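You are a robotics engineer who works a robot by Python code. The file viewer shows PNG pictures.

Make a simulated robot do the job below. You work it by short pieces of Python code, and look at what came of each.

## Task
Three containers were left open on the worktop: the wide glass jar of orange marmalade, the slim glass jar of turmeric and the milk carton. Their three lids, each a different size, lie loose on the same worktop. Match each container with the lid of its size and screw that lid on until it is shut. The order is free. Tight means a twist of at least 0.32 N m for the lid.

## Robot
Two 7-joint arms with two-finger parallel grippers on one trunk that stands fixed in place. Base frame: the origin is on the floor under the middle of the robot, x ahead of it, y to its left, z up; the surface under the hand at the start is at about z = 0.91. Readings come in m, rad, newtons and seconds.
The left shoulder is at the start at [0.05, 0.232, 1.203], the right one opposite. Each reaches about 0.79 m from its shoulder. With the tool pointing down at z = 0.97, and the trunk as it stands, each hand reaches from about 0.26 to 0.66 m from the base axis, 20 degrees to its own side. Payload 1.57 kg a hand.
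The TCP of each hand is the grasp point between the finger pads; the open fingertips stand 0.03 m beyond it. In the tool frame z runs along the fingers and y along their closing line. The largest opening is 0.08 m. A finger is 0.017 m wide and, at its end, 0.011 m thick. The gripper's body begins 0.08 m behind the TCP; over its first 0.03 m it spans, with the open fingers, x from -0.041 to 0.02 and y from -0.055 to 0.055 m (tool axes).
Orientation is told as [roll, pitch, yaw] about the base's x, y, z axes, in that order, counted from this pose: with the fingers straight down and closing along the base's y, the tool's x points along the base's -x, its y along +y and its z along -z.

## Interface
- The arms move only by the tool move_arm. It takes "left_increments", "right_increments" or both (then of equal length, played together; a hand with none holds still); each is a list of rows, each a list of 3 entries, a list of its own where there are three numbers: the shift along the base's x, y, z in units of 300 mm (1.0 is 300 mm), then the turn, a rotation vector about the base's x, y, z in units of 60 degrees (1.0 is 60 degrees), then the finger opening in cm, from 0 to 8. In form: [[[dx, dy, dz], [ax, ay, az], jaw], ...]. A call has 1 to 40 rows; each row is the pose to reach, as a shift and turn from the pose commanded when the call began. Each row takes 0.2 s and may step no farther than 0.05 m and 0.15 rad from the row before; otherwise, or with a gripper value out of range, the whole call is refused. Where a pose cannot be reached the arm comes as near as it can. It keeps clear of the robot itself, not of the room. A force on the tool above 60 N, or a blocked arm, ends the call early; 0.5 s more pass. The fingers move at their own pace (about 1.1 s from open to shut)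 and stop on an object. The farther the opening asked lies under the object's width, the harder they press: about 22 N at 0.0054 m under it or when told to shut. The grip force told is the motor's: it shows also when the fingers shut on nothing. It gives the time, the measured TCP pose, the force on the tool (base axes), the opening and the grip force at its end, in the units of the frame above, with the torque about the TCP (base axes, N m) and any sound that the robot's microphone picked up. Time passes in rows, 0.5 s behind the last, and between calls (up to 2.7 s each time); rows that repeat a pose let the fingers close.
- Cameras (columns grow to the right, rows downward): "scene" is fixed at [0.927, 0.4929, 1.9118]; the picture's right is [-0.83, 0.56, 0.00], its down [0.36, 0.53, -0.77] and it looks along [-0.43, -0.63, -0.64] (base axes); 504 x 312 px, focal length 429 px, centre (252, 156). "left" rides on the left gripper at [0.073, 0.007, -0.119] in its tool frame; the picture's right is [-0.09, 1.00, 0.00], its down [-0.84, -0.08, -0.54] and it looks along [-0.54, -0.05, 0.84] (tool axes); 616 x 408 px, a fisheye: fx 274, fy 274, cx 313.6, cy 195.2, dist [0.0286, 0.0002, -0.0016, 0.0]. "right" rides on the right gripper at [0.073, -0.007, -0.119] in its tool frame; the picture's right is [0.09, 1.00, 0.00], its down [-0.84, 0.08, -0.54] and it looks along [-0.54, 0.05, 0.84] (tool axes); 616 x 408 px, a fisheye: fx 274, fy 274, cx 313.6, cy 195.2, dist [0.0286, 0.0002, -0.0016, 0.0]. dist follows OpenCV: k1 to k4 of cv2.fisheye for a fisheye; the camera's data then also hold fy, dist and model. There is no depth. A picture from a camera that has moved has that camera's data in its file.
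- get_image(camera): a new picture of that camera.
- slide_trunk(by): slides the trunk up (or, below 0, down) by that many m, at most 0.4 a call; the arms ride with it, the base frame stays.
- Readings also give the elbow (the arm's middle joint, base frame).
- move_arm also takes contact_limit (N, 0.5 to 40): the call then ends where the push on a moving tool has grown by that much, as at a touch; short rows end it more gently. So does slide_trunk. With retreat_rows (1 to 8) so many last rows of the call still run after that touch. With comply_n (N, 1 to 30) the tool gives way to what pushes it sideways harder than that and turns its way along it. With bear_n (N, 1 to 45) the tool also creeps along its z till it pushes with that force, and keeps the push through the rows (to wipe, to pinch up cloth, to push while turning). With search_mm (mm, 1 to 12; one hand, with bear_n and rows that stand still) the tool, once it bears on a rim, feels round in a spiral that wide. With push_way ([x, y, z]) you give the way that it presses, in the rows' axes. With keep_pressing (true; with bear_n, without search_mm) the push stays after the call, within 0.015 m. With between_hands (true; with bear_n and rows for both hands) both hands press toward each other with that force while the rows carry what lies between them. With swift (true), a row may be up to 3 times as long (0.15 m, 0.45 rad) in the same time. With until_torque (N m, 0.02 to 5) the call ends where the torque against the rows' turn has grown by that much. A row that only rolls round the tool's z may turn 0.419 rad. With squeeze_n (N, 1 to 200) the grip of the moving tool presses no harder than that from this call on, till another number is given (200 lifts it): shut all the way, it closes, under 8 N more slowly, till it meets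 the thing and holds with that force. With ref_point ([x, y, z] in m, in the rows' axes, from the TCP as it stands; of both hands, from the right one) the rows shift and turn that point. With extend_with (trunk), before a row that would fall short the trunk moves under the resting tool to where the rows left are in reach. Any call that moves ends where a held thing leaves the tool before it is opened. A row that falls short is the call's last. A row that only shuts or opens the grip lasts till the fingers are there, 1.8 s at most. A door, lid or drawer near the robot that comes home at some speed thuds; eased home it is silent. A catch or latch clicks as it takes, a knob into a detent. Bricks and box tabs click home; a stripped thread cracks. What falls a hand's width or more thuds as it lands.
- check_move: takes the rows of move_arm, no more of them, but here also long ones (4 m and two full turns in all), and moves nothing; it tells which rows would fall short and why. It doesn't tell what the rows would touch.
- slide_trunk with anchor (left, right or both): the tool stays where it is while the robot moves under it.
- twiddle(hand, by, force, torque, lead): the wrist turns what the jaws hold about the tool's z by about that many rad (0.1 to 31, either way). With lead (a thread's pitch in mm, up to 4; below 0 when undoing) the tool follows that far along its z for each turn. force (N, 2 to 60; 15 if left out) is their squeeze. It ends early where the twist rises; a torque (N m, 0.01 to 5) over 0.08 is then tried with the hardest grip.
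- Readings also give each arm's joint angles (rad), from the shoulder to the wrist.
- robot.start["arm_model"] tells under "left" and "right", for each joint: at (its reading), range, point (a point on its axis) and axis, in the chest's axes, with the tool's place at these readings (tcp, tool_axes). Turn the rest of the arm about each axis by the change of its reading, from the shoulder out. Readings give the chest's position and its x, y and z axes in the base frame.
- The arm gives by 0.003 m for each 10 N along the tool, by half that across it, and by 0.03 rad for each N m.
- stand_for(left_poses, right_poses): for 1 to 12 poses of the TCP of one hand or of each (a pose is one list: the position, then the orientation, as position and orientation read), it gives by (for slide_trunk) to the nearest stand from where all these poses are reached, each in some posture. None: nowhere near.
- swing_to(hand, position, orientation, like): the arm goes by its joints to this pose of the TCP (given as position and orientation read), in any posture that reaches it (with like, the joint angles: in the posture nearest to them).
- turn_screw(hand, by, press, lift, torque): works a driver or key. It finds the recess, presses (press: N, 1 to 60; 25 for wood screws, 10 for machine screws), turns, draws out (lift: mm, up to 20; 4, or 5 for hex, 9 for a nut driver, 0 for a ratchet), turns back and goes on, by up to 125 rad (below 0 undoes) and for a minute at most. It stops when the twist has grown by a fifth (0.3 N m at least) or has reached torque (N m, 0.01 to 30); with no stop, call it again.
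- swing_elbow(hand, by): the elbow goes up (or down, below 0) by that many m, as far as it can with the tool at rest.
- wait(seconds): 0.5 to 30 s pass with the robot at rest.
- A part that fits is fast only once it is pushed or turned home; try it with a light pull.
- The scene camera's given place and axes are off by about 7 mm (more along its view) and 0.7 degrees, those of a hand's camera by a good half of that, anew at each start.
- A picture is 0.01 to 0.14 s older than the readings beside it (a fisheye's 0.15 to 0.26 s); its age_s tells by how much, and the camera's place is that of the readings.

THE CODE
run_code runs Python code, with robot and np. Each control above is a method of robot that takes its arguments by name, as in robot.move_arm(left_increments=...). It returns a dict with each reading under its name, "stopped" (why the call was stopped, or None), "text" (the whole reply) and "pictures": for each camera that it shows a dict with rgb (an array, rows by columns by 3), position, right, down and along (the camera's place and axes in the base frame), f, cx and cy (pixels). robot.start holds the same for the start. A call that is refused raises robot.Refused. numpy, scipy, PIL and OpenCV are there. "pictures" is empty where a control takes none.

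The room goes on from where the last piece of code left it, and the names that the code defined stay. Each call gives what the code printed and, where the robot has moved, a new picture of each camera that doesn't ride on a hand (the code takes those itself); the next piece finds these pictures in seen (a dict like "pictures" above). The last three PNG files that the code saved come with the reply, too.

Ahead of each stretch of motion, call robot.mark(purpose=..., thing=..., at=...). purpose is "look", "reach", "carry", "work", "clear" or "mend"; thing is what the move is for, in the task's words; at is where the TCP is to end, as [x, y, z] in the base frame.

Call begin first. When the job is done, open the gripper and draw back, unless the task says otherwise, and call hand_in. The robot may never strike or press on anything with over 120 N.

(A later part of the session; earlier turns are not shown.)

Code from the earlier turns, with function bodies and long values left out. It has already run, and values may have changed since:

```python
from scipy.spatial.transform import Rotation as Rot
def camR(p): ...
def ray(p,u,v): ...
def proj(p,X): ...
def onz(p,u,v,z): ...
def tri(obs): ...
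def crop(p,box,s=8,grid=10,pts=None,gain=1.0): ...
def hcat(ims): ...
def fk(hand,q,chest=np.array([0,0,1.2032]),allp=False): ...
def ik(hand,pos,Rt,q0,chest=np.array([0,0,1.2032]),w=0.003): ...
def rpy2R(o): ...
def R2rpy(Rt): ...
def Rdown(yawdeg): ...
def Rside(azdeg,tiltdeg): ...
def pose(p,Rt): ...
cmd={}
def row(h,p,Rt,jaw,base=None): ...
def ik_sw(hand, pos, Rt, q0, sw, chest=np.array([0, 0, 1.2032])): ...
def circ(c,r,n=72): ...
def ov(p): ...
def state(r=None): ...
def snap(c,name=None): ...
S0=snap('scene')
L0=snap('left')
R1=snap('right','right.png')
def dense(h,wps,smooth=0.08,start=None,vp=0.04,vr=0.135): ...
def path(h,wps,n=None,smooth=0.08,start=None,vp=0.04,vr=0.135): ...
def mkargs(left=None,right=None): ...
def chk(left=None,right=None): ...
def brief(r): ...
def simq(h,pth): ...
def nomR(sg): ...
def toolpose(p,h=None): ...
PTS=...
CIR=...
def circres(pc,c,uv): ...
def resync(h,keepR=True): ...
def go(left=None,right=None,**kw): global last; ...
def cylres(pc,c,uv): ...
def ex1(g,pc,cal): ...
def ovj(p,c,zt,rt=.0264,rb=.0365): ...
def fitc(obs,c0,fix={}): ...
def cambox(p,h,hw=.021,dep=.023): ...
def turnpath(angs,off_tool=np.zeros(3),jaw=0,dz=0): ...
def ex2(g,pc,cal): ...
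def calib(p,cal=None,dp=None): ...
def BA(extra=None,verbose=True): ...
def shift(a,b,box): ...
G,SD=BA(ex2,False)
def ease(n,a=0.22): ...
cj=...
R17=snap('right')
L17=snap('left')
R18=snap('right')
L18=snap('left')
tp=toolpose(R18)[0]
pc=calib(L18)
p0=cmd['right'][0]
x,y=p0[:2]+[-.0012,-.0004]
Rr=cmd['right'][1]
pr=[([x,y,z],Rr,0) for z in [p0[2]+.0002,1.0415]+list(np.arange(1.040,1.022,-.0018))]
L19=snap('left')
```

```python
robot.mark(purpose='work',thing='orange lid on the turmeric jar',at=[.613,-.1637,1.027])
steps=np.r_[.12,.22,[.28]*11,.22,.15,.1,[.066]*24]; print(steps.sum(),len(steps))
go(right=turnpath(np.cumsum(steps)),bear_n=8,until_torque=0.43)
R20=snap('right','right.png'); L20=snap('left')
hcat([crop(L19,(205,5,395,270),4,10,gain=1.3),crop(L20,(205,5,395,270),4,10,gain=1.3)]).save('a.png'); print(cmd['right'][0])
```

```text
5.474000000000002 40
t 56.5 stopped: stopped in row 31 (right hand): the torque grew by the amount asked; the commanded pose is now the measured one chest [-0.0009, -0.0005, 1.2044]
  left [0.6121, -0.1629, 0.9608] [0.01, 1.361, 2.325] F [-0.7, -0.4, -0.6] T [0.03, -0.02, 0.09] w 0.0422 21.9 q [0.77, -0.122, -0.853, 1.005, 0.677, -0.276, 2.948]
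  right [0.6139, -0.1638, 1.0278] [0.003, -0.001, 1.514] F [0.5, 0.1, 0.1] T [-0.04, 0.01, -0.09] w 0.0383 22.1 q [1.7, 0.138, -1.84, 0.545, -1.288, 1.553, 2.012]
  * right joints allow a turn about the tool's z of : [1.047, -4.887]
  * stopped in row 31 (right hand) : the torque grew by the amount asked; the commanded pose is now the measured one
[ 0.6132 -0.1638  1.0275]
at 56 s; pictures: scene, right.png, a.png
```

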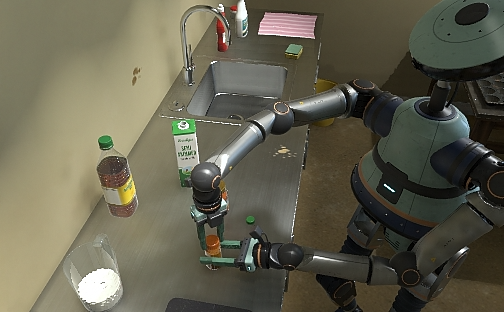

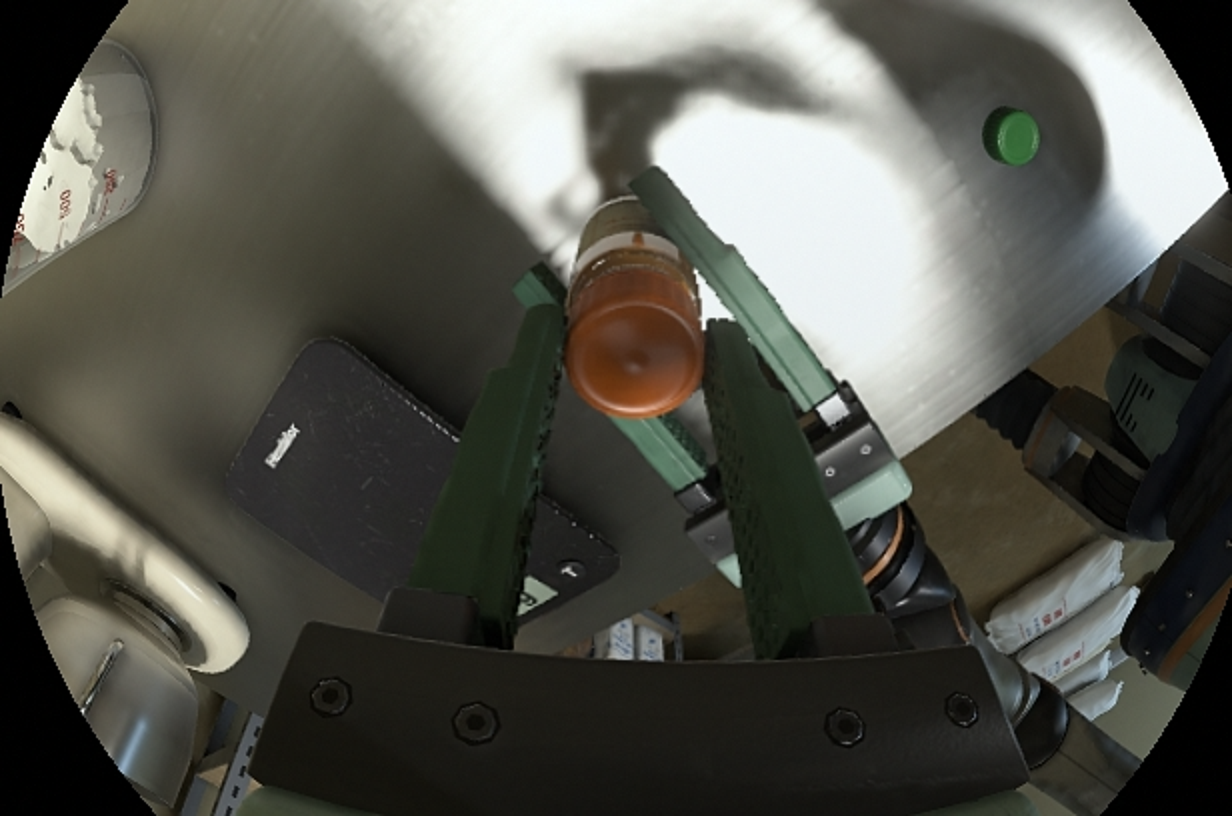

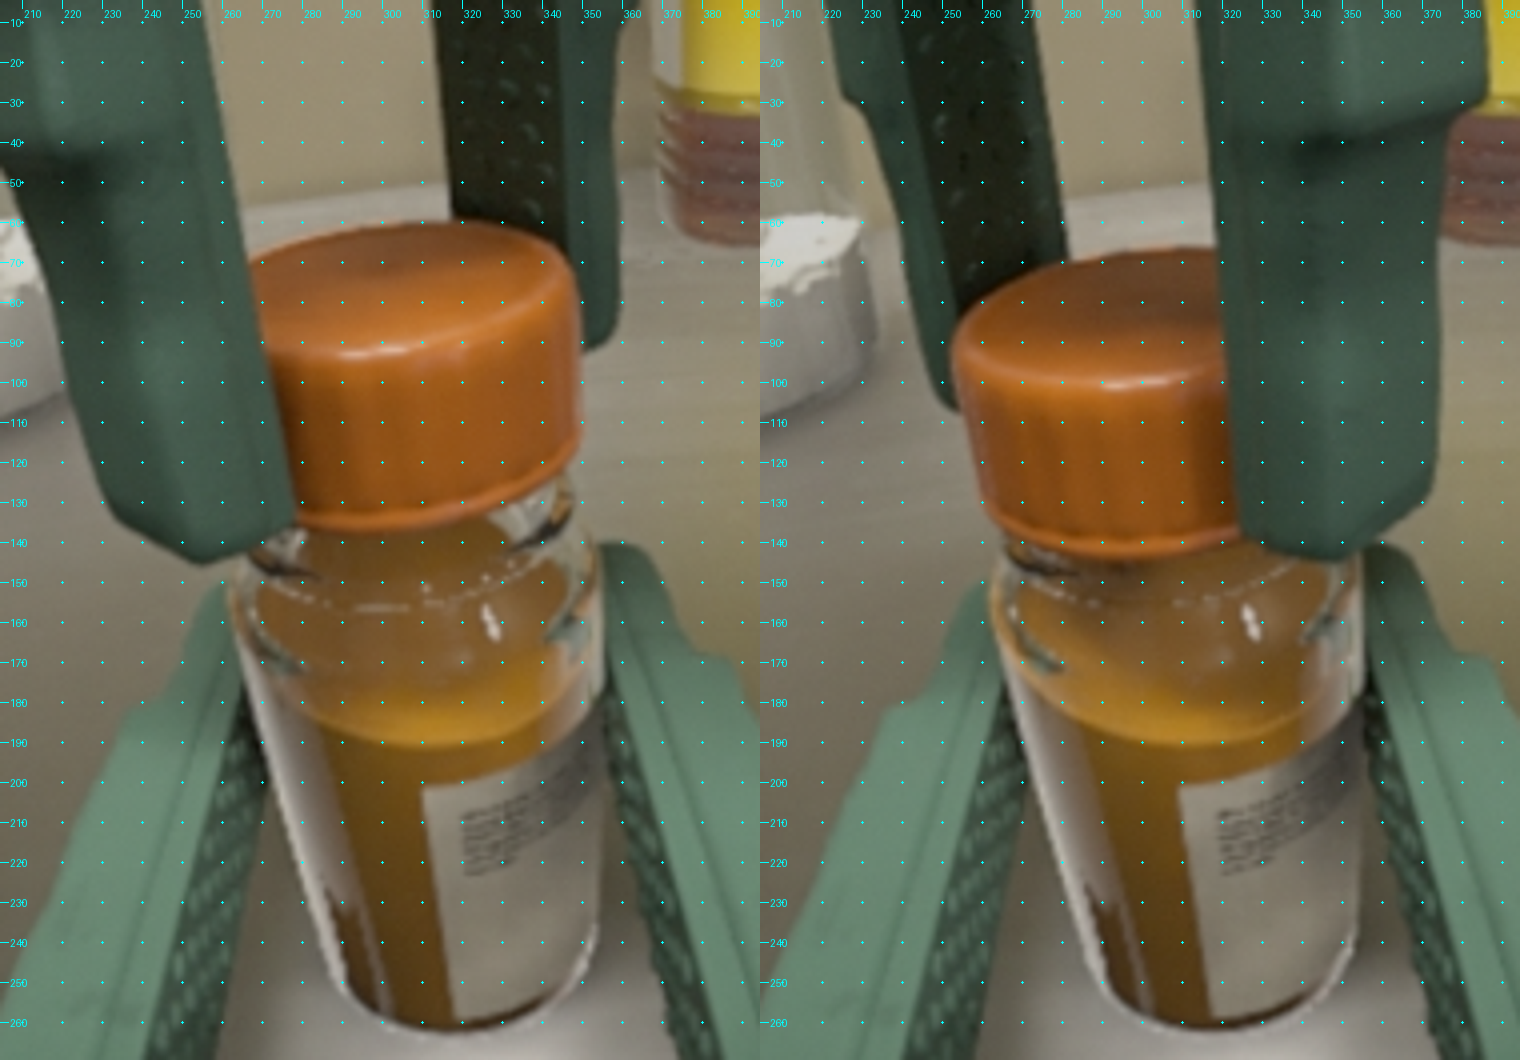

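```python
resync('left')
l0=cmd['left'][0]; Rl=cmd['left'][1]; p0=cmd['right'][0]; yaw0=np.degrees(R2rpy(cmd['right'][1])[2])
robot.mark(purpose='clear',thing='turmeric jar',at=(p0+[0,0,.045]).tolist())
go([(l0,Rl,6.5)],[(p0,cmd['right'][1],5.4)])
L21=snap('left'); crop(L21,(205,5,395,270),4,10,gain=1.3).save('a.png')
resync('left'); resync('right'); l0=cmd['left'][0]; Rl=cmd['left'][1]; p0=cmd['right'][0]
pgc=np.array([.4452,-.2328])
pl=path('left',[(l0-.08*Rl[:,2],Rl,8),([.48,-.01,1.05],Rside(-52,14),8)],n=13,smooth=.06)
pr=path('right',[(p0+[0,0,.04],Rdown(yaw0+10),5.4),([.50,-.21,1.065],Rdown(165),4.6),(np.r_[pgc,.98],Rdown(205),4.2)],n=20,smooth=.04,vp=.02)
robot.mark(purpose='reach',thing='green cap of the milk carton',at=[pgc[0],pgc[1],.941])
if chk(pl,pr):
    go(pl,pr)
    R22=snap('right','right.png'); L22=snap('left','left.png'); S22=snap('scene')
```

```text
t 57.2 stopped: None chest [-0.0009, -0.0005, 1.2045]
  left [0.6126, -0.1626, 0.9604] [0.009, 1.361, 2.319] F [-0.4, -0.8, -0.3] T [-0.01, 0.01, 0.01] w 0.0655 0.1 q [0.777, -0.117, -0.866, 1.0, 0.698, -0.267, 2.943]
  right [0.6139, -0.1637, 1.0279] [0.002, 0.001, 1.52] F [0.0, -0.3, 0.3] T [0.03, -0.02, -0.02] w 0.0541 0.0 q [1.7, 0.136, -1.84, 0.545, -1.288, 1.553, 2.009]
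  * left_mean force : [-0.5, 0.15, -0.28]
  * right_mean force : [0.14, 0.06, 0.63]
  * left joints allow a turn about the tool's z of : [6.283, 0.0]
  * right joints allow a turn about the tool's z of : [1.047, -4.887]
check: every row is in reach
t 61.4 stopped: None chest [-0.0009, -0.0005, 1.2048]
  left [0.4806, -0.0096, 1.05] [-0.008, 1.326, 2.232] F [0.1, 0.5, -0.5] T [0.0, 0.01, 0.04] w 0.0798 0.0 q [0.262, 0.024, -0.311, 2.063, 0.709, -1.084, 2.71]
  right [0.4467, -0.2332, 0.9794] [0.001, -0.002, -2.707] F [-0.7, -0.9, -0.4] T [0.0, 0.01, 0.0] w 0.0423 0.0 q [1.709, 0.857, -1.803, 1.775, -1.508, 1.431, 0.468]
  * left joints allow a turn about the tool's z of : [6.283, 0.0]
  * right joints allow a turn about the tool's z of : [2.443, -3.316]
at 61 s; pictures: scene, a.png, right.png, left.png
```

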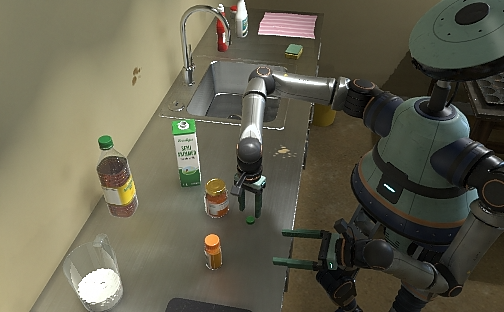

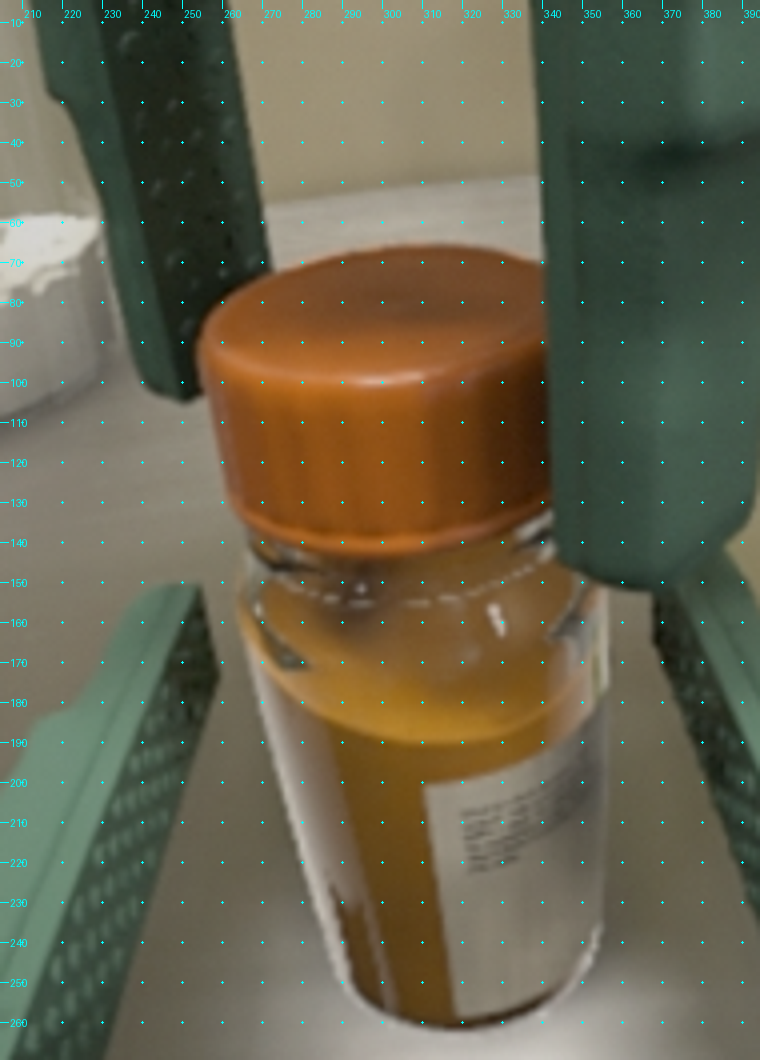

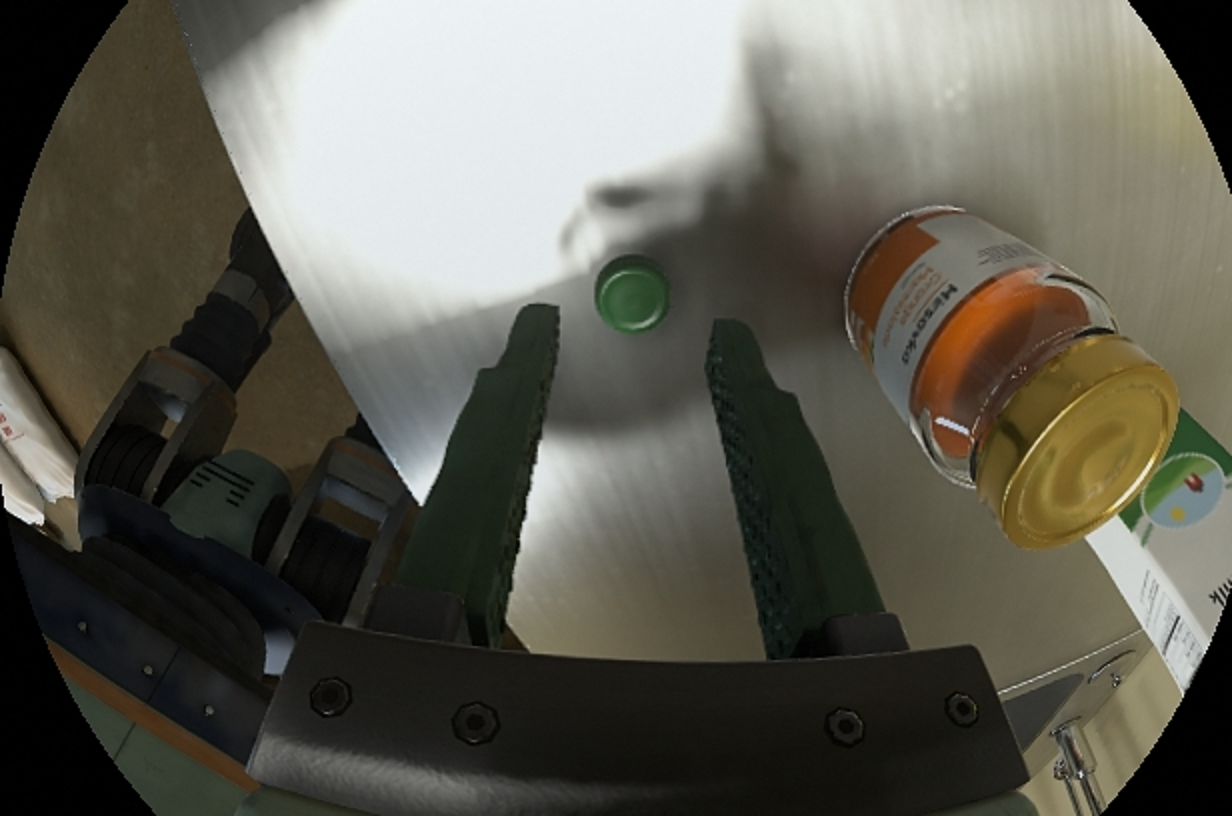

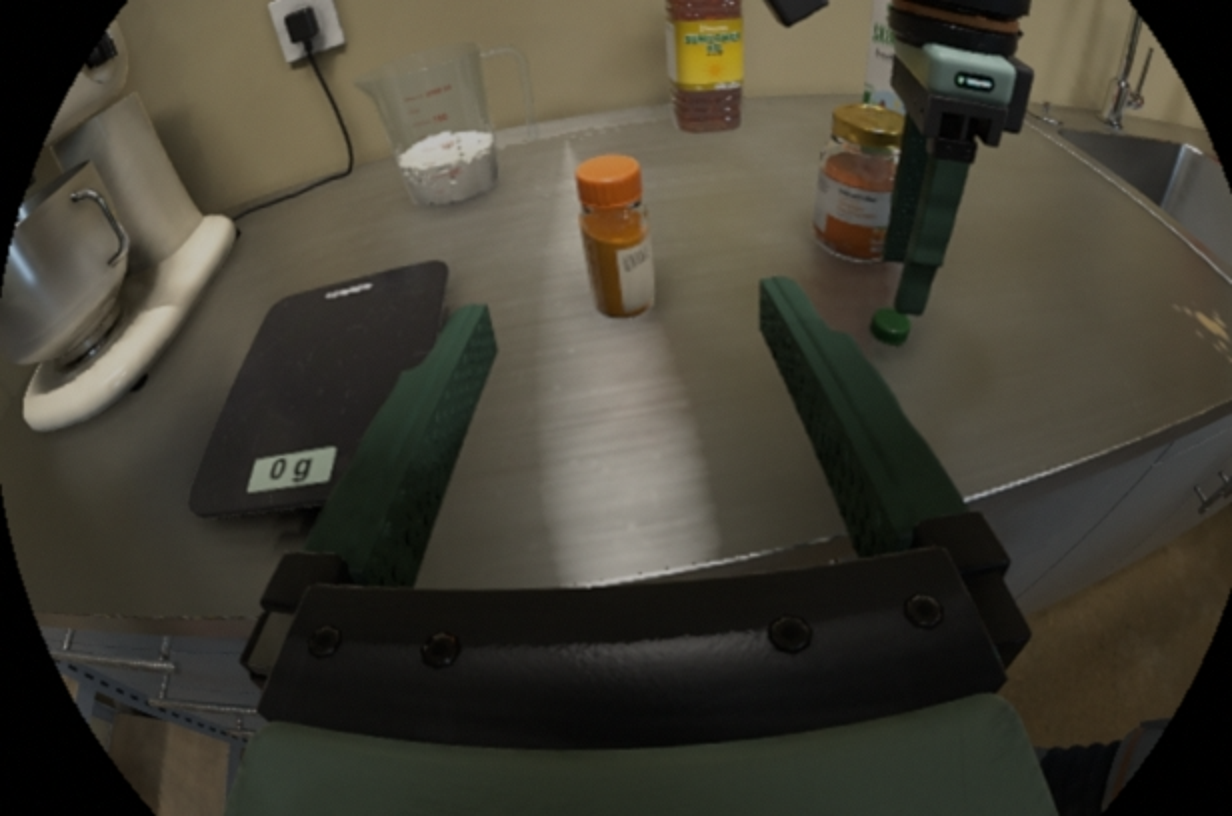

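```python
R22['cmd']['right'][0]+=1; tp,Rt=toolpose(R22); print(tp,tp-cmd['right'][0],R2rpy(Rt))
pc=calib(R22)
crop(R22,(285,118,350,178),14,10,[(proj(pc,circ(np.r_[pgc,.9095],.0133,36)),'red'),(proj(pc,circ(np.r_[pgc,.9205],.0128,36)),'yellow')],gain=1.3).save('a.png')
chk(right=[(np.r_[pgc,1.1],Rdown(250),0),([.47,-.40,1.21],Rdown(300),0),([.507,-.496,1.19],Rdown(326),0),([.507,-.496,1.16],Rdown(326),0)]+[([.507,-.496,1.16],Rdown(326-a),0) for a in (100,200,310)])
q=state()['right'][2].copy(); q[6]=-2.6
for z in [1.16,1.19]:
    for sw in [10,25]: print(ik_sw('right',np.array([.507,-.496,z]),Rdown(326),q,sw))
```

```text
[ 0.4462 -0.2332  0.9797] [ 0.001  -0.0004 -0.0003] [ 0.0014 -0.0019 -2.7069]
check: right hand would fall short: row 7 (row 7: joint 7 at its end (1 is at the shoulder); short by 0.002 m and 0.524 rad; another posture of the arm reaches the last pose; with extend_with the robot looks for a place from which the rows are in reach)
(array([ 2.106 ,  0.8392, -2.0337,  0.7547, -1.295 ,  1.7902, -2.6846]), np.float64(3.515654024735667e-08))
(array([ 2.2175,  0.7837, -2.3588,  0.7547, -1.0586,  1.6999, -2.7227]), np.float64(4.872872411829728e-13))
(array([ 2.1336,  0.7721, -2.0366,  0.6319, -1.2922,  1.8549, -2.742 ]), np.float64(8.182279132187095e-12))
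(array([ 2.2222,  0.7256, -2.3465,  0.6319, -1.0517,  1.779 , -2.775 ]), np.float64(6.082097279604295e-12))
at 61 s; pictures: scene, a.png
```

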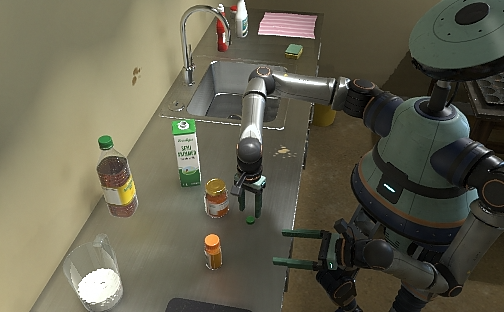

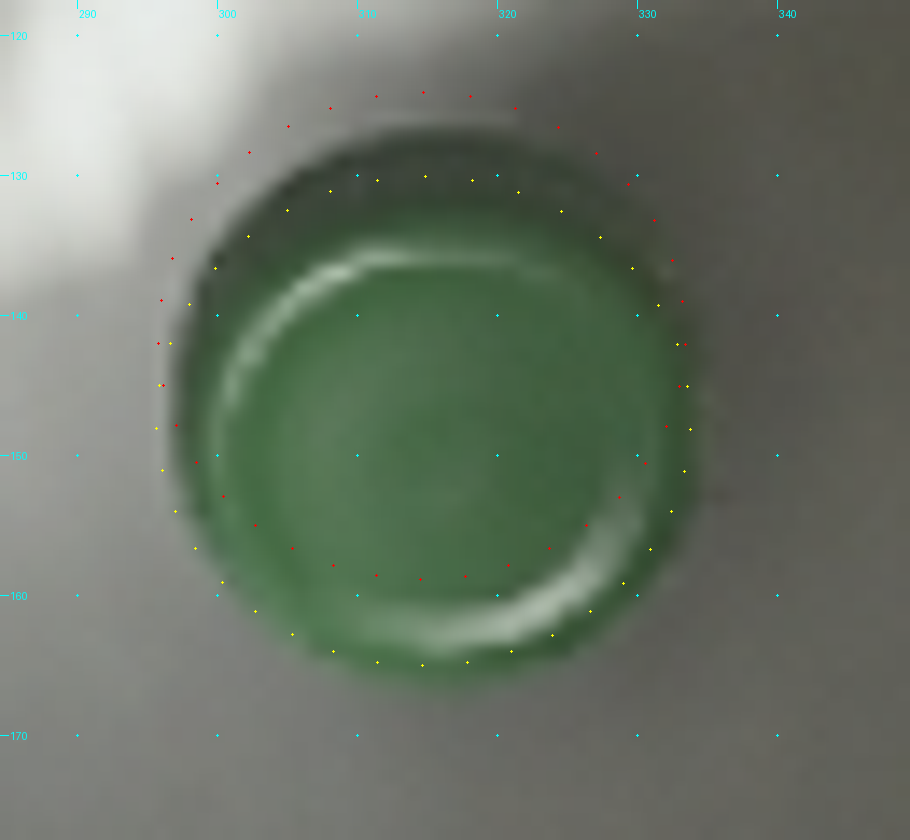

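```python
c1,e1=fitc([(R22,[(296.6,149),(334.6,149),(315.5,167),(300,159),(306,164.3),(325,164.3),(331,159)])],np.r_[pgc,.92,.013],{2:.920})
c2,e2=fitc([(R22,[(316,126.5),(309,128),(303,132),(299,137.5),(323,128),(329,132)])],np.r_[pgc,.91,.013],{2:.9095,3:.0133}); print(c1,e1,c2,e2)
pg2=np.r_[(c1[:2]+c2[:2])/2,.9417]
cmd['right'][0]=(2*tp+cmd['right'][0])/3
pr=path('right',[(pg2,Rdown(220),3.7)],n=6)
go(right=pr+[(pg2,Rdown(220),0)])
R23=snap('right'); tp=toolpose(R23)[0]; pc=calib(R23); print(tp)
crop(R23,(270,125,365,205),10,10,[(proj(pc,circ(np.r_[tp[:2],.9095],.0133,36)),'red'),(proj(pc,circ(np.r_[tp[:2],.920],.0128,36)),'yellow')],gain=1.5).save('a.png')
```

```text
[ 0.4441 -0.2341  0.92    0.0128] 0.15502109798656402 [ 0.444  -0.2347  0.9095  0.0133] 0.1895490166198895
t 63.7 stopped: None chest [-0.0009, -0.0005, 1.2043]
  left [0.4805, -0.0096, 1.0501] [-0.004, 1.328, 2.232] F [0.7, -0.4, -0.5] T [0.02, 0.0, -0.01] w 0.0798 0.0 q [0.262, 0.023, -0.311, 2.063, 0.709, -1.086, 2.712]
  right [0.4428, -0.2356, 0.9412] [0.002, -0.003, -2.446] F [-0.4, 0.4, 0.7] T [-0.03, 0.04, -0.01] w 0.0264 21.7 q [1.658, 0.852, -1.862, 1.772, -1.557, 1.34, 0.215]
  * right joints allow a turn about the tool's z of : [2.793, -3.142]
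[ 0.4433 -0.2347  0.9413]
at 64 s; pictures: scene, a.png
```

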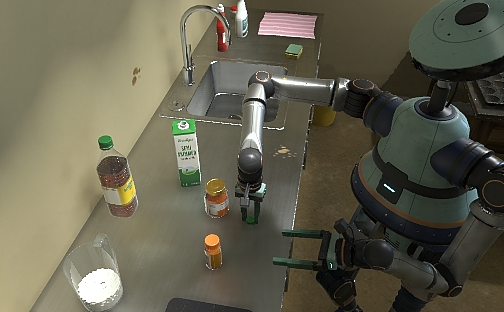

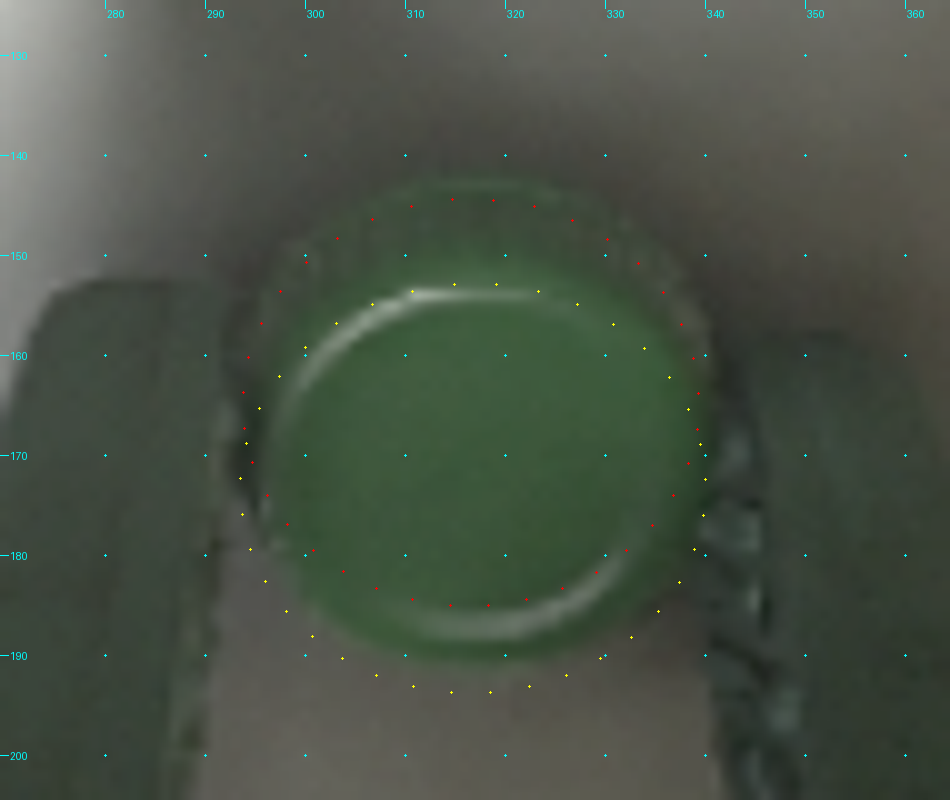

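```python
sp=G['spout']; hv=np.array([sp[0]+.020,sp[1]+.019,1.197]); Rh=Rdown(324)
fake=dict(R23); fake['tp']=(hv,Rh); uvs=proj(calib(fake,dp=np.zeros(6)),circ(sp,.0115,8)); print(uvs.round(0).tolist())
p0=cmd['right'][0]
pr=path('right',[(p0+[0.005,-.005,.10],Rdown(245),0),([.50,-.36,1.195],Rdown(298),0),(hv,Rh,0)],n=20,smooth=.05)
robot.mark(purpose='carry',thing='green cap onto the milk carton',at=[float(sp[0]),float(sp[1]),1.168])
if chk(right=pr):
    go(right=pr)
    R24=snap('right','right.png'); S24=snap('scene'); L24=snap('left'); tp=toolpose(R24)[0]; pc=calib(R24); print(tp,tp-cmd['right'][0])
    crop(R24,(205,85,365,205),9,10,[(proj(pc,circ(sp,.0115,36)),'red')],gain=1).save('a.png')
```

```text
[[285.0, 154.0], [292.0, 144.0], [290.0, 131.0], [279.0, 123.0], [265.0, 126.0], [258.0, 136.0], [261.0, 149.0], [272.0, 156.0]]
check: every row is in reach
t 68.0 stopped: None chest [-0.0009, -0.0005, 1.2048]
  left [0.4805, -0.0096, 1.05] [-0.004, 1.328, 2.232] F [-0.8, 0.1, 0.3] T [0.01, 0.0, 0.0] w 0.0798 0.1 q [0.26, 0.024, -0.311, 2.063, 0.709, -1.084, 2.71]
  right [0.5267, -0.4772, 1.1977] [-0.005, -0.002, -0.631] F [0.1, 0.2, -0.1] T [0.01, 0.01, -0.02] w 0.0264 22.2 q [2.021, 0.665, -1.768, 0.468, -1.494, 1.923, -2.73]
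  * right joints allow a turn about the tool's z of : [5.76, -0.175]
[ 0.5265 -0.4768  1.1972] [-0.0006  0.0003  0.0002]
at 68 s; pictures: scene, right.png, a.png
```

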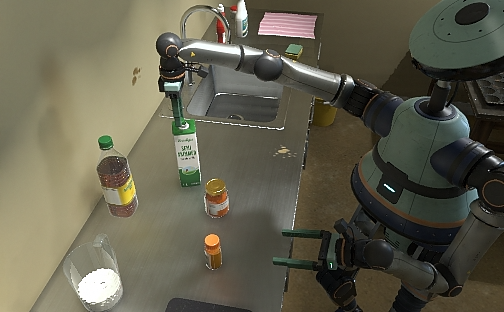

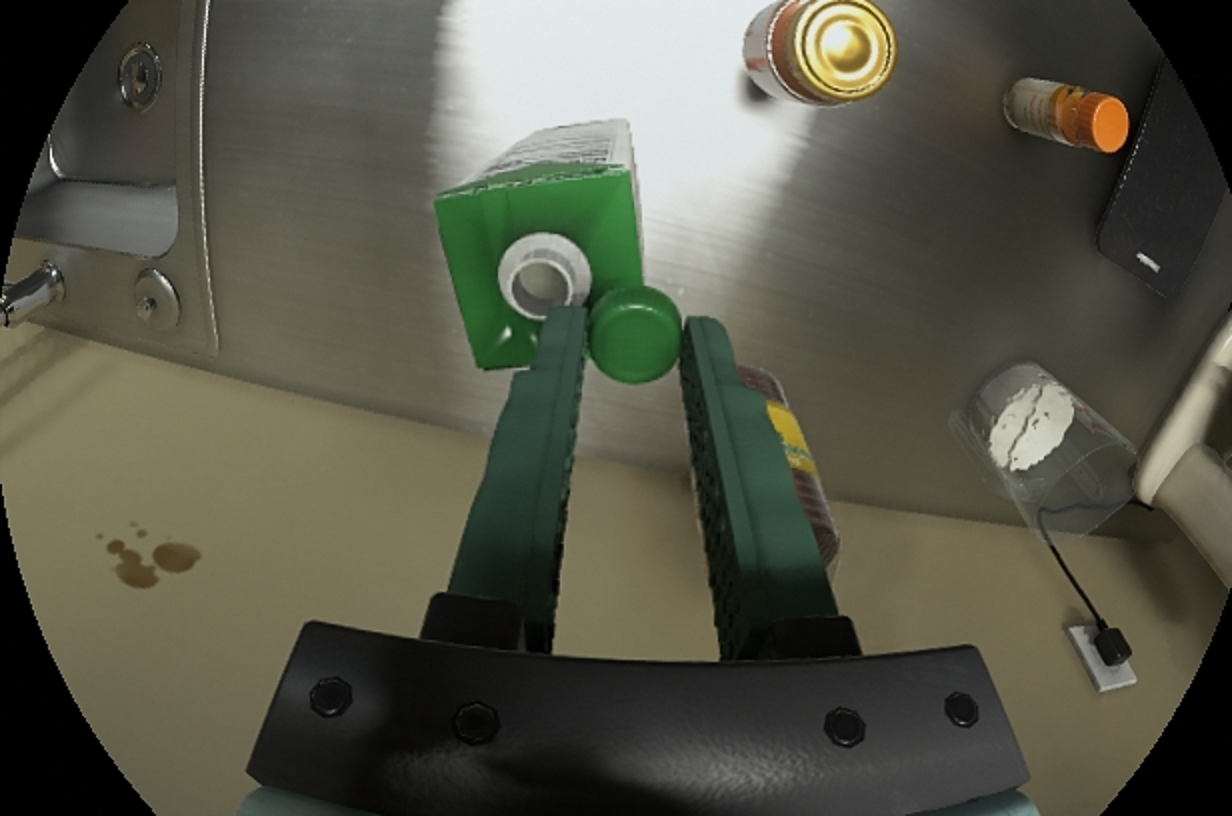

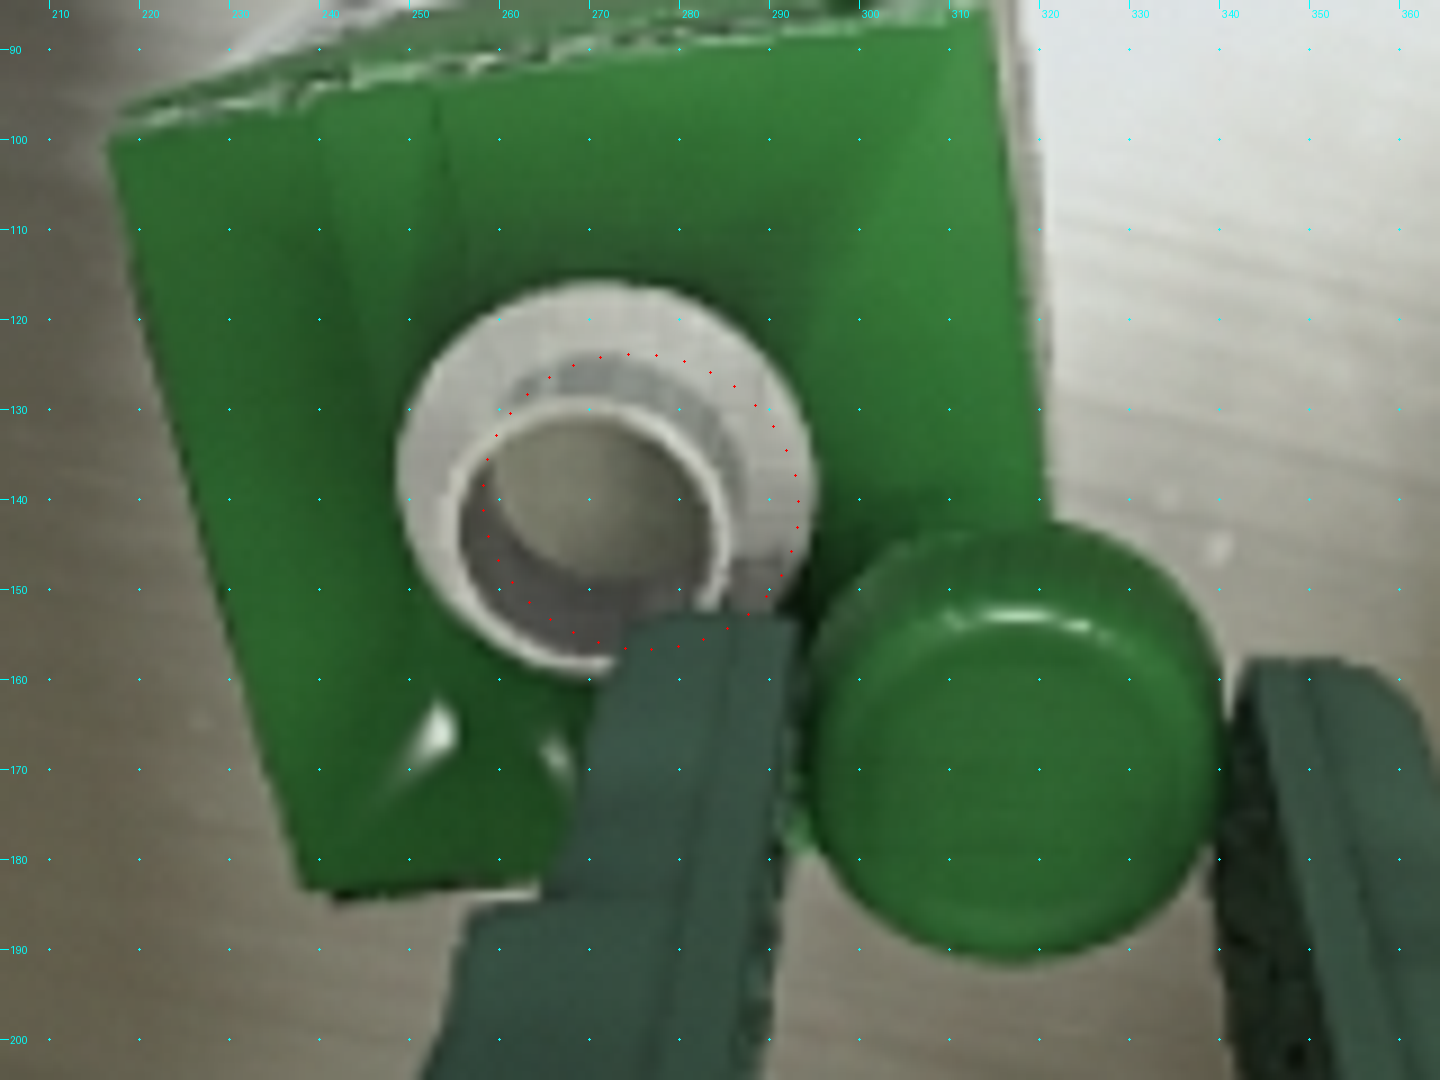

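```python
hcat([crop(R1,(0,115,45,200),12),crop(L0,(48,203,95,253),14,gain=1.2)]).save('a.png')
hcat([crop(R24,(205,50,335,110),7),crop(R24,(545,110,600,150),8)]).save('b.png')
hcat([crop(S0,(165,110,202,140),18),crop(S24,(160,85,202,140),14)]).save('c.png')
```

```text
at 68 s; pictures: a.png, b.png, c.png
```

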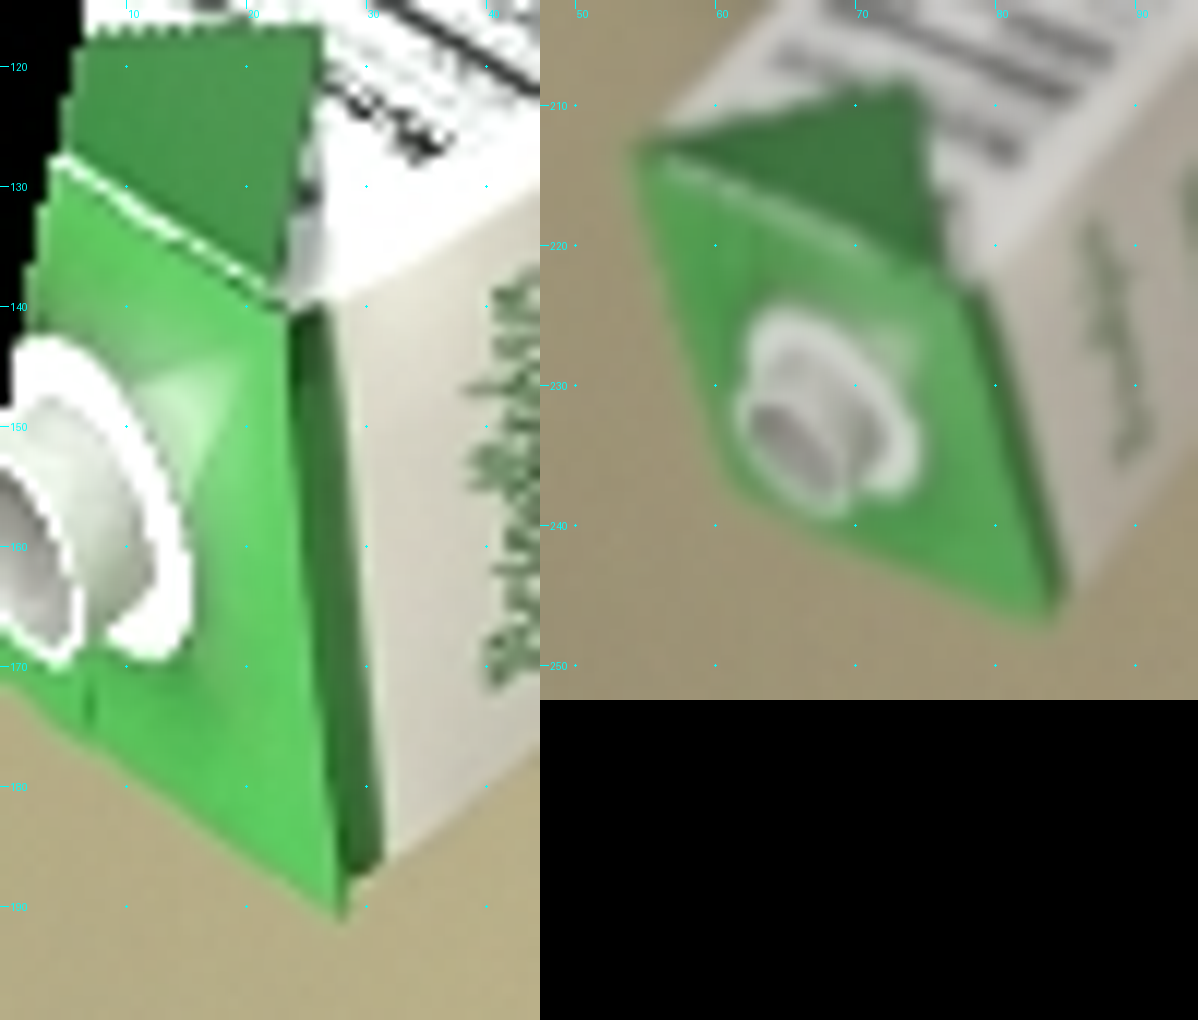

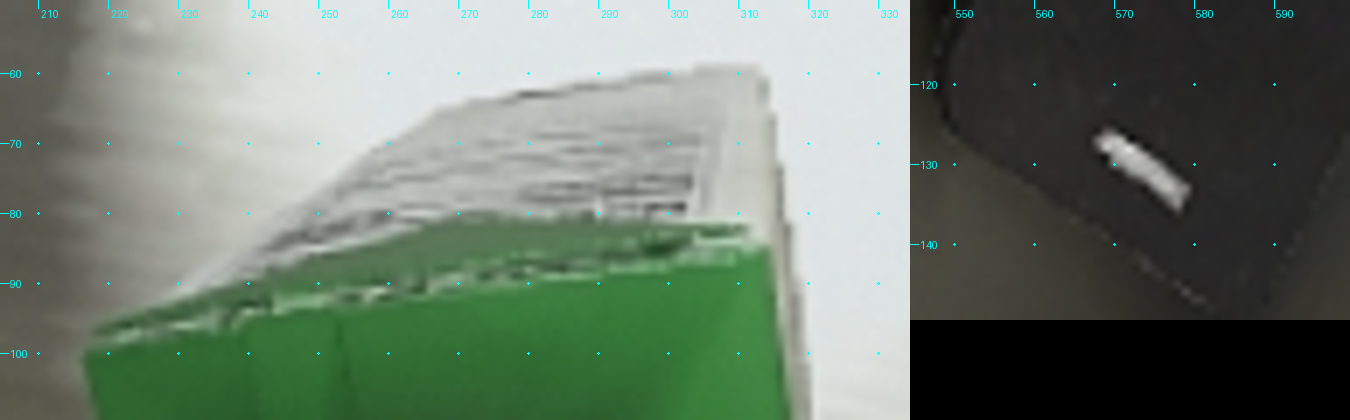

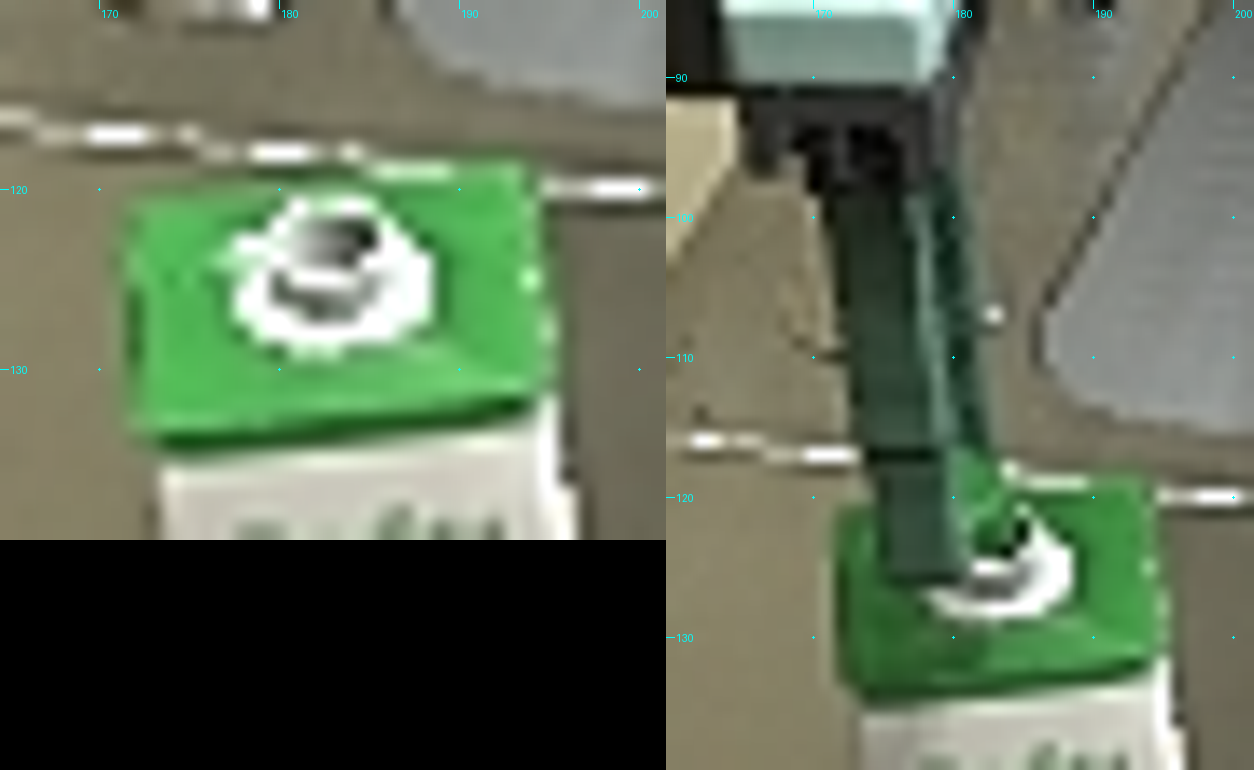

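```python
PTS['spout']=[(S0,182.6,122.5),(L0,65.6,234.7),(R24,269.7,144.4)]
PTS['c_br'].append((R24,216,100.3)); PTS['c_tr'].append((R24,314.6,85.5)); PTS['logo'].append((R24,573.5,130.6))
PTS['c_bl']=[(S0,171.3,120.6),(L0,60.7,237.3),(R24,237.8,183.3)]
CIR['sp_top']=([.507,-.498,1.144,.0105],[(R24,[(253.3,143),(286,144.5),(269,128.4),(269.5,159.7),(258,132.3),(281.5,133.5),(258.5,154.8)]),(R1,[(0,153),(3.5,157),(6.3,163),(6.3,168),(4.3,170),(0,167)]),(L0,[(61.3,231.5),(69.6,238),(63,236.3),(67.5,239.5)])])
CIR['flange']=([.507,-.498,1.134,.016],[(R24,[(248.3,137),(295.3,139),(271.5,115.6),(255,121.7),(288,122.3),(252,149.5),(292.5,150)]),(R1,[(3,142.3),(8,144.5),(12.5,152),(15.4,162),(14.3,168),(11.5,169.6)]),(L0,[(62.2,227),(65,224.4),(70,226.3),(74.7,234),(72.5,238)])])
def ex3(g,pc,cal): return ex2(g,pc,cal)+list((g('sp_top')[:3]-g('spout'))/.0004)+list((g('sp_top')[:2]-g('flange')[:2])/.0003)
G,SD=BA(ex3); print(SD['sp_top'],R24['dp'])
pc=calib(R24); tp=R24['tp'][0]+R24['dp'][:3]; Rt=Rot.from_rotvec(R24['dp'][3:]).as_matrix()@R24['tp'][1]
c1,e1=fitc([(R24,[(293.7,170),(340.6,168),(317,192),(298,183),(306,189.5),(329,189),(336.5,181.5)])],np.r_[tp[:2],1.175,.013],{2:tp[2]-.0215})
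c2,e2=fitc([(R24,[(317,142),(324,142.7),(331,146),(337,152.5),(308,143.7),(300,149)])],np.r_[tp[:2],1.165,.013],{2:tp[2]-.0318,3:.0135})
print(Rt.T@(c1[:3]-tp),c1[3],e1,Rt.T@(c2[:3]-tp),e2)
print('spout - cap bottom',G['sp_top'][:3]-c2[:3])
```

```text
orange [ 0.3605 -0.3177  0.9266] [[0.4, 0.4], [-0.2, 0.3], [0.1, -0.1], [-0.0, -0.0]]
green [ 0.4453 -0.2328  0.9205] [[0.1, 0.1], [0.0, -0.1], [0.3, -0.2], [0.6, -0.0], [-0.3, 0.0], [-0.0, -0.3]]
goldc [ 0.5444 -0.1344  0.923 ] [[-0.4, -0.3], [-0.3, -0.0], [0.4, 0.2], [0.0, -0.2], [-0.0, -0.3], [0.1, 0.1]]
c_tl [ 0.5522 -0.4858  1.1297] [[0.1, 0.1], [-0.2, 0.4], [0.1, 0.1], [0.0, -0.1]]
c_tr [ 0.4914 -0.4572  1.129 ] [[-0.1, -0.1], [0.2, 0.2], [0.2, 0.5], [-0.3, -0.3]]
c_br [ 0.4637 -0.5191  1.1272] [[-0.9, 0.3], [-0.7, -0.1], [0.1, -0.1]]
spout [ 0.5077 -0.5012  1.1415] [[-0.1, 0.1], [-0.1, -0.2], [0.0, 0.1]]
c_base_l [ 0.5498 -0.4825  0.9104] [[0.1, -0.2], [0.3, 0.4], [-0.1, 0.4], [-0.3, -0.3], [-0.4, -0.2]]
c_base_r [ 0.4916 -0.4569  0.91  ] [[0.4, -0.2], [-0.0, 0.1], [0.2, -0.1], [0.2, 0.6], [0.0, 0.1], [0.6, 0.1]]
barn [ 0.5284 -0.4715  0.9821] [[-0.1, 0.2], [0.5, -0.4], [0.1, -0.1], [-0.3, -0.2], [-0.3, -0.1]]
logo [ 0.8084 -0.0567  0.9271] [[0.3, -0.3], [-0.4, -0.3], [-0.1, -0.2], [-0.1, 0.3], [0.1, 0.4]]
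b1 [0.7942 1.1495 0.3541] [[-0.1, 0.0], [-0.2, -0.0], [0.1, -0.2], [0.1, 0.1]]
b2 [0.7248 1.2284 0.3492] [[0.2, 0.1], [0.1, 0.2], [-0.1, 0.1], [-0.2, -0.4]]
f1 [0.5843 1.3196 0.134 ] [[-0.2, 0.1], [0.0, -0.4], [0.2, 0.2]]
f2 [0.4833 1.4114 0.1381] [[-0.1, -0.0], [0.0, -0.1], [0.1, 0.1]]
lab1 [ 0.5228 -0.3026  0.9431] [[0.3, -0.4], [-0.4, 0.1], [-0.3, -0.1]]
lab2 [ 0.5221 -0.3005  0.9282] [[-0.1, -0.1], [0.1, 0.2]]
lab3 [ 0.4867 -0.3047  0.9281] [[0.0, 0.2], [-0.3, -0.1], [-0.0, 0.3]]
c_bl [ 0.5238 -0.5455  1.1297] [[0.3, -0.2], [0.3, -0.1], [-0.0, 0.1]]
gold_top [ 0.5441 -0.1344  0.9241  0.0295] [0.49, 0.12, 0.52]
gold_bot [ 0.544  -0.1345  0.9093  0.0296] [0.23, 0.24, 0.11]
marm_top [ 0.5056 -0.3349  1.0115  0.0264] [0.31, 0.49, 0.29, 0.35]
or_top [ 0.3602 -0.3178  0.9272  0.019 ] [0.26, 0.4]
or_bot [ 0.3603 -0.3176  0.9101  0.0192] [0.28, 0.34]
turm_top [ 0.6573 -0.1588  1.0095  0.0157] [0.39, 0.33, 0.44, 0.33]
sp_top [ 0.5077 -0.5012  1.1415  0.0112] [0.23, 0.33, 0.42]
flange [ 0.5076 -0.5013  1.131   0.0167] [0.16, 0.29, 0.4]
marm [ 0.5057 -0.3349  0.0363] [0.72, 0.85, 0.27, 0.44]
turm [ 0.6573 -0.159   0.0218] [0.46, 0.7, 0.37, 0.42, 0.25]
tips right [[0.1, 0.5], [-0.0, -0.3], [-0.1, 0.5], [-0.3, 0.3]] [-0.0001  0.0007 -0.002   0.    ]
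tips left [[-0.3, 0.1], [0.4, 0.0], [-0.2, 0.4], [0.1, -0.1]] [-0.0001  0.0007 -0.002   0.    ]
tips right [[0.0, 0.1], [-0.0, -0.3], [0.1, -0.1], [-0.4, -0.1]] [-0.0001  0.0007 -0.002   0.    ]
tips right [[-0.3, -0.3], [0.0, 0.0], [0.3, -0.4], [0.0, 0.0]] [-0.0001  0.0007 -0.002   0.    ]
tips right [[0.3, -0.0], [0.0, 0.0], [0.1, 0.1], [-0.3, 0.0]] [-0.0001  0.0007 -0.002   0.    ]
tips left [[-0.5, -0.1], [0.5, 0.3], [0.5, -0.3], [0.2, -0.2]] [-0.0001  0.0007 -0.002   0.    ]
left [-0.0002  0.0033  0.0017 -0.0078  0.0037  0.0089  0.0033 -0.0027 -0.0008 -0.0002] [0.0003 0.0005 0.0008 0.0031 0.0031 0.0014 0.003  0.0024 0.003  0.0026]
right [-0.0018 -0.0029  0.0066 -0.      0.0015  0.0011  0.0022  0.0022 -0.0007 -0.0016] [0.0002 0.0005 0.0009 0.0027 0.0029 0.0013 0.0031 0.0023 0.003  0.0025]
scene [-0.0028  0.0008  0.005  -0.0059 -0.0015 -0.0002  0.0097  0.      0.0007 -0.0022] [0.0044 0.0043 0.0087 0.0046 0.0046 0.0036 0.0073 0.0084 0.0056 0.0058]
dp [0.0004 0.0002 0.0011 0.0006 0.0004 0.0007]
[0.0006 0.0007 0.001  0.0002] [ 0.0001  0.0001  0.0001  0.0003 -0.0006 -0.0006]
[0.0014 0.     0.0215] 0.012867188778791467 0.2759942592286356 [0.0014 0.0001 0.0318] 0.13310457456780594
spout - cap bottom [-0.0179 -0.0254 -0.0241]
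at 68 s; pictures: none, as the robot has not moved
```

```python
p0=cmd['right'][0]; p1=p0+[-.0180,-.0250,-.020]; Rr=Rot.from_rotvec([.002,0,0]).as_matrix()@cmd['right'][1]
pr=path('right',[(p1+[0,0,.008],Rr,0),(p1,Rr,0)],n=7,vp=.01)
go(right=pr)
R25=snap('right'); S25=snap('scene'); tp,Rt=toolpose(R25); pc=calib(R25); print(tp,tp-cmd['right'][0],R2rpy(Rt))
crop(R25,(265,110,370,205),11,10,[(proj(pc,circ(G['sp_top'][:3],G['sp_top'][3],36)),'red'),(proj(pc,circ(G['flange'][:3],G['flange'][3],48)),'blue')],gain=1.2).save('a.png')
crop(R25,(240,80,400,215),8,10,[(proj(pc,np.array([G[k] for k in ['c_tl','c_tr','c_bl','c_br']])),'red')],gain=1.2).save('b.png')
```

```text
t 69.6 stopped: None chest [-0.0009, -0.0006, 1.2048]
  left [0.4805, -0.0097, 1.05] [-0.008, 1.325, 2.233] F [0.5, -0.1, 0.5] T [0.0, -0.01, -0.01] w 0.0798 0.0 q [0.26, 0.024, -0.311, 2.063, 0.709, -1.084, 2.71]
  right [0.5093, -0.5014, 1.1765] [0.004, -0.003, -0.634] F [-0.2, -0.2, -0.3] T [0.03, -0.02, -0.05] w 0.0264 21.9 q [2.016, 0.815, -1.763, 0.644, -1.496, 1.892, -2.695]
  * right joints allow a turn about the tool's z of : [5.585, -0.175]
[ 0.5088 -0.5023  1.1765] [-0.0003 -0.0002 -0.0005] [ 0.003  -0.0013 -0.6323]
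at 70 s; pictures: scene, a.png, b.png
```

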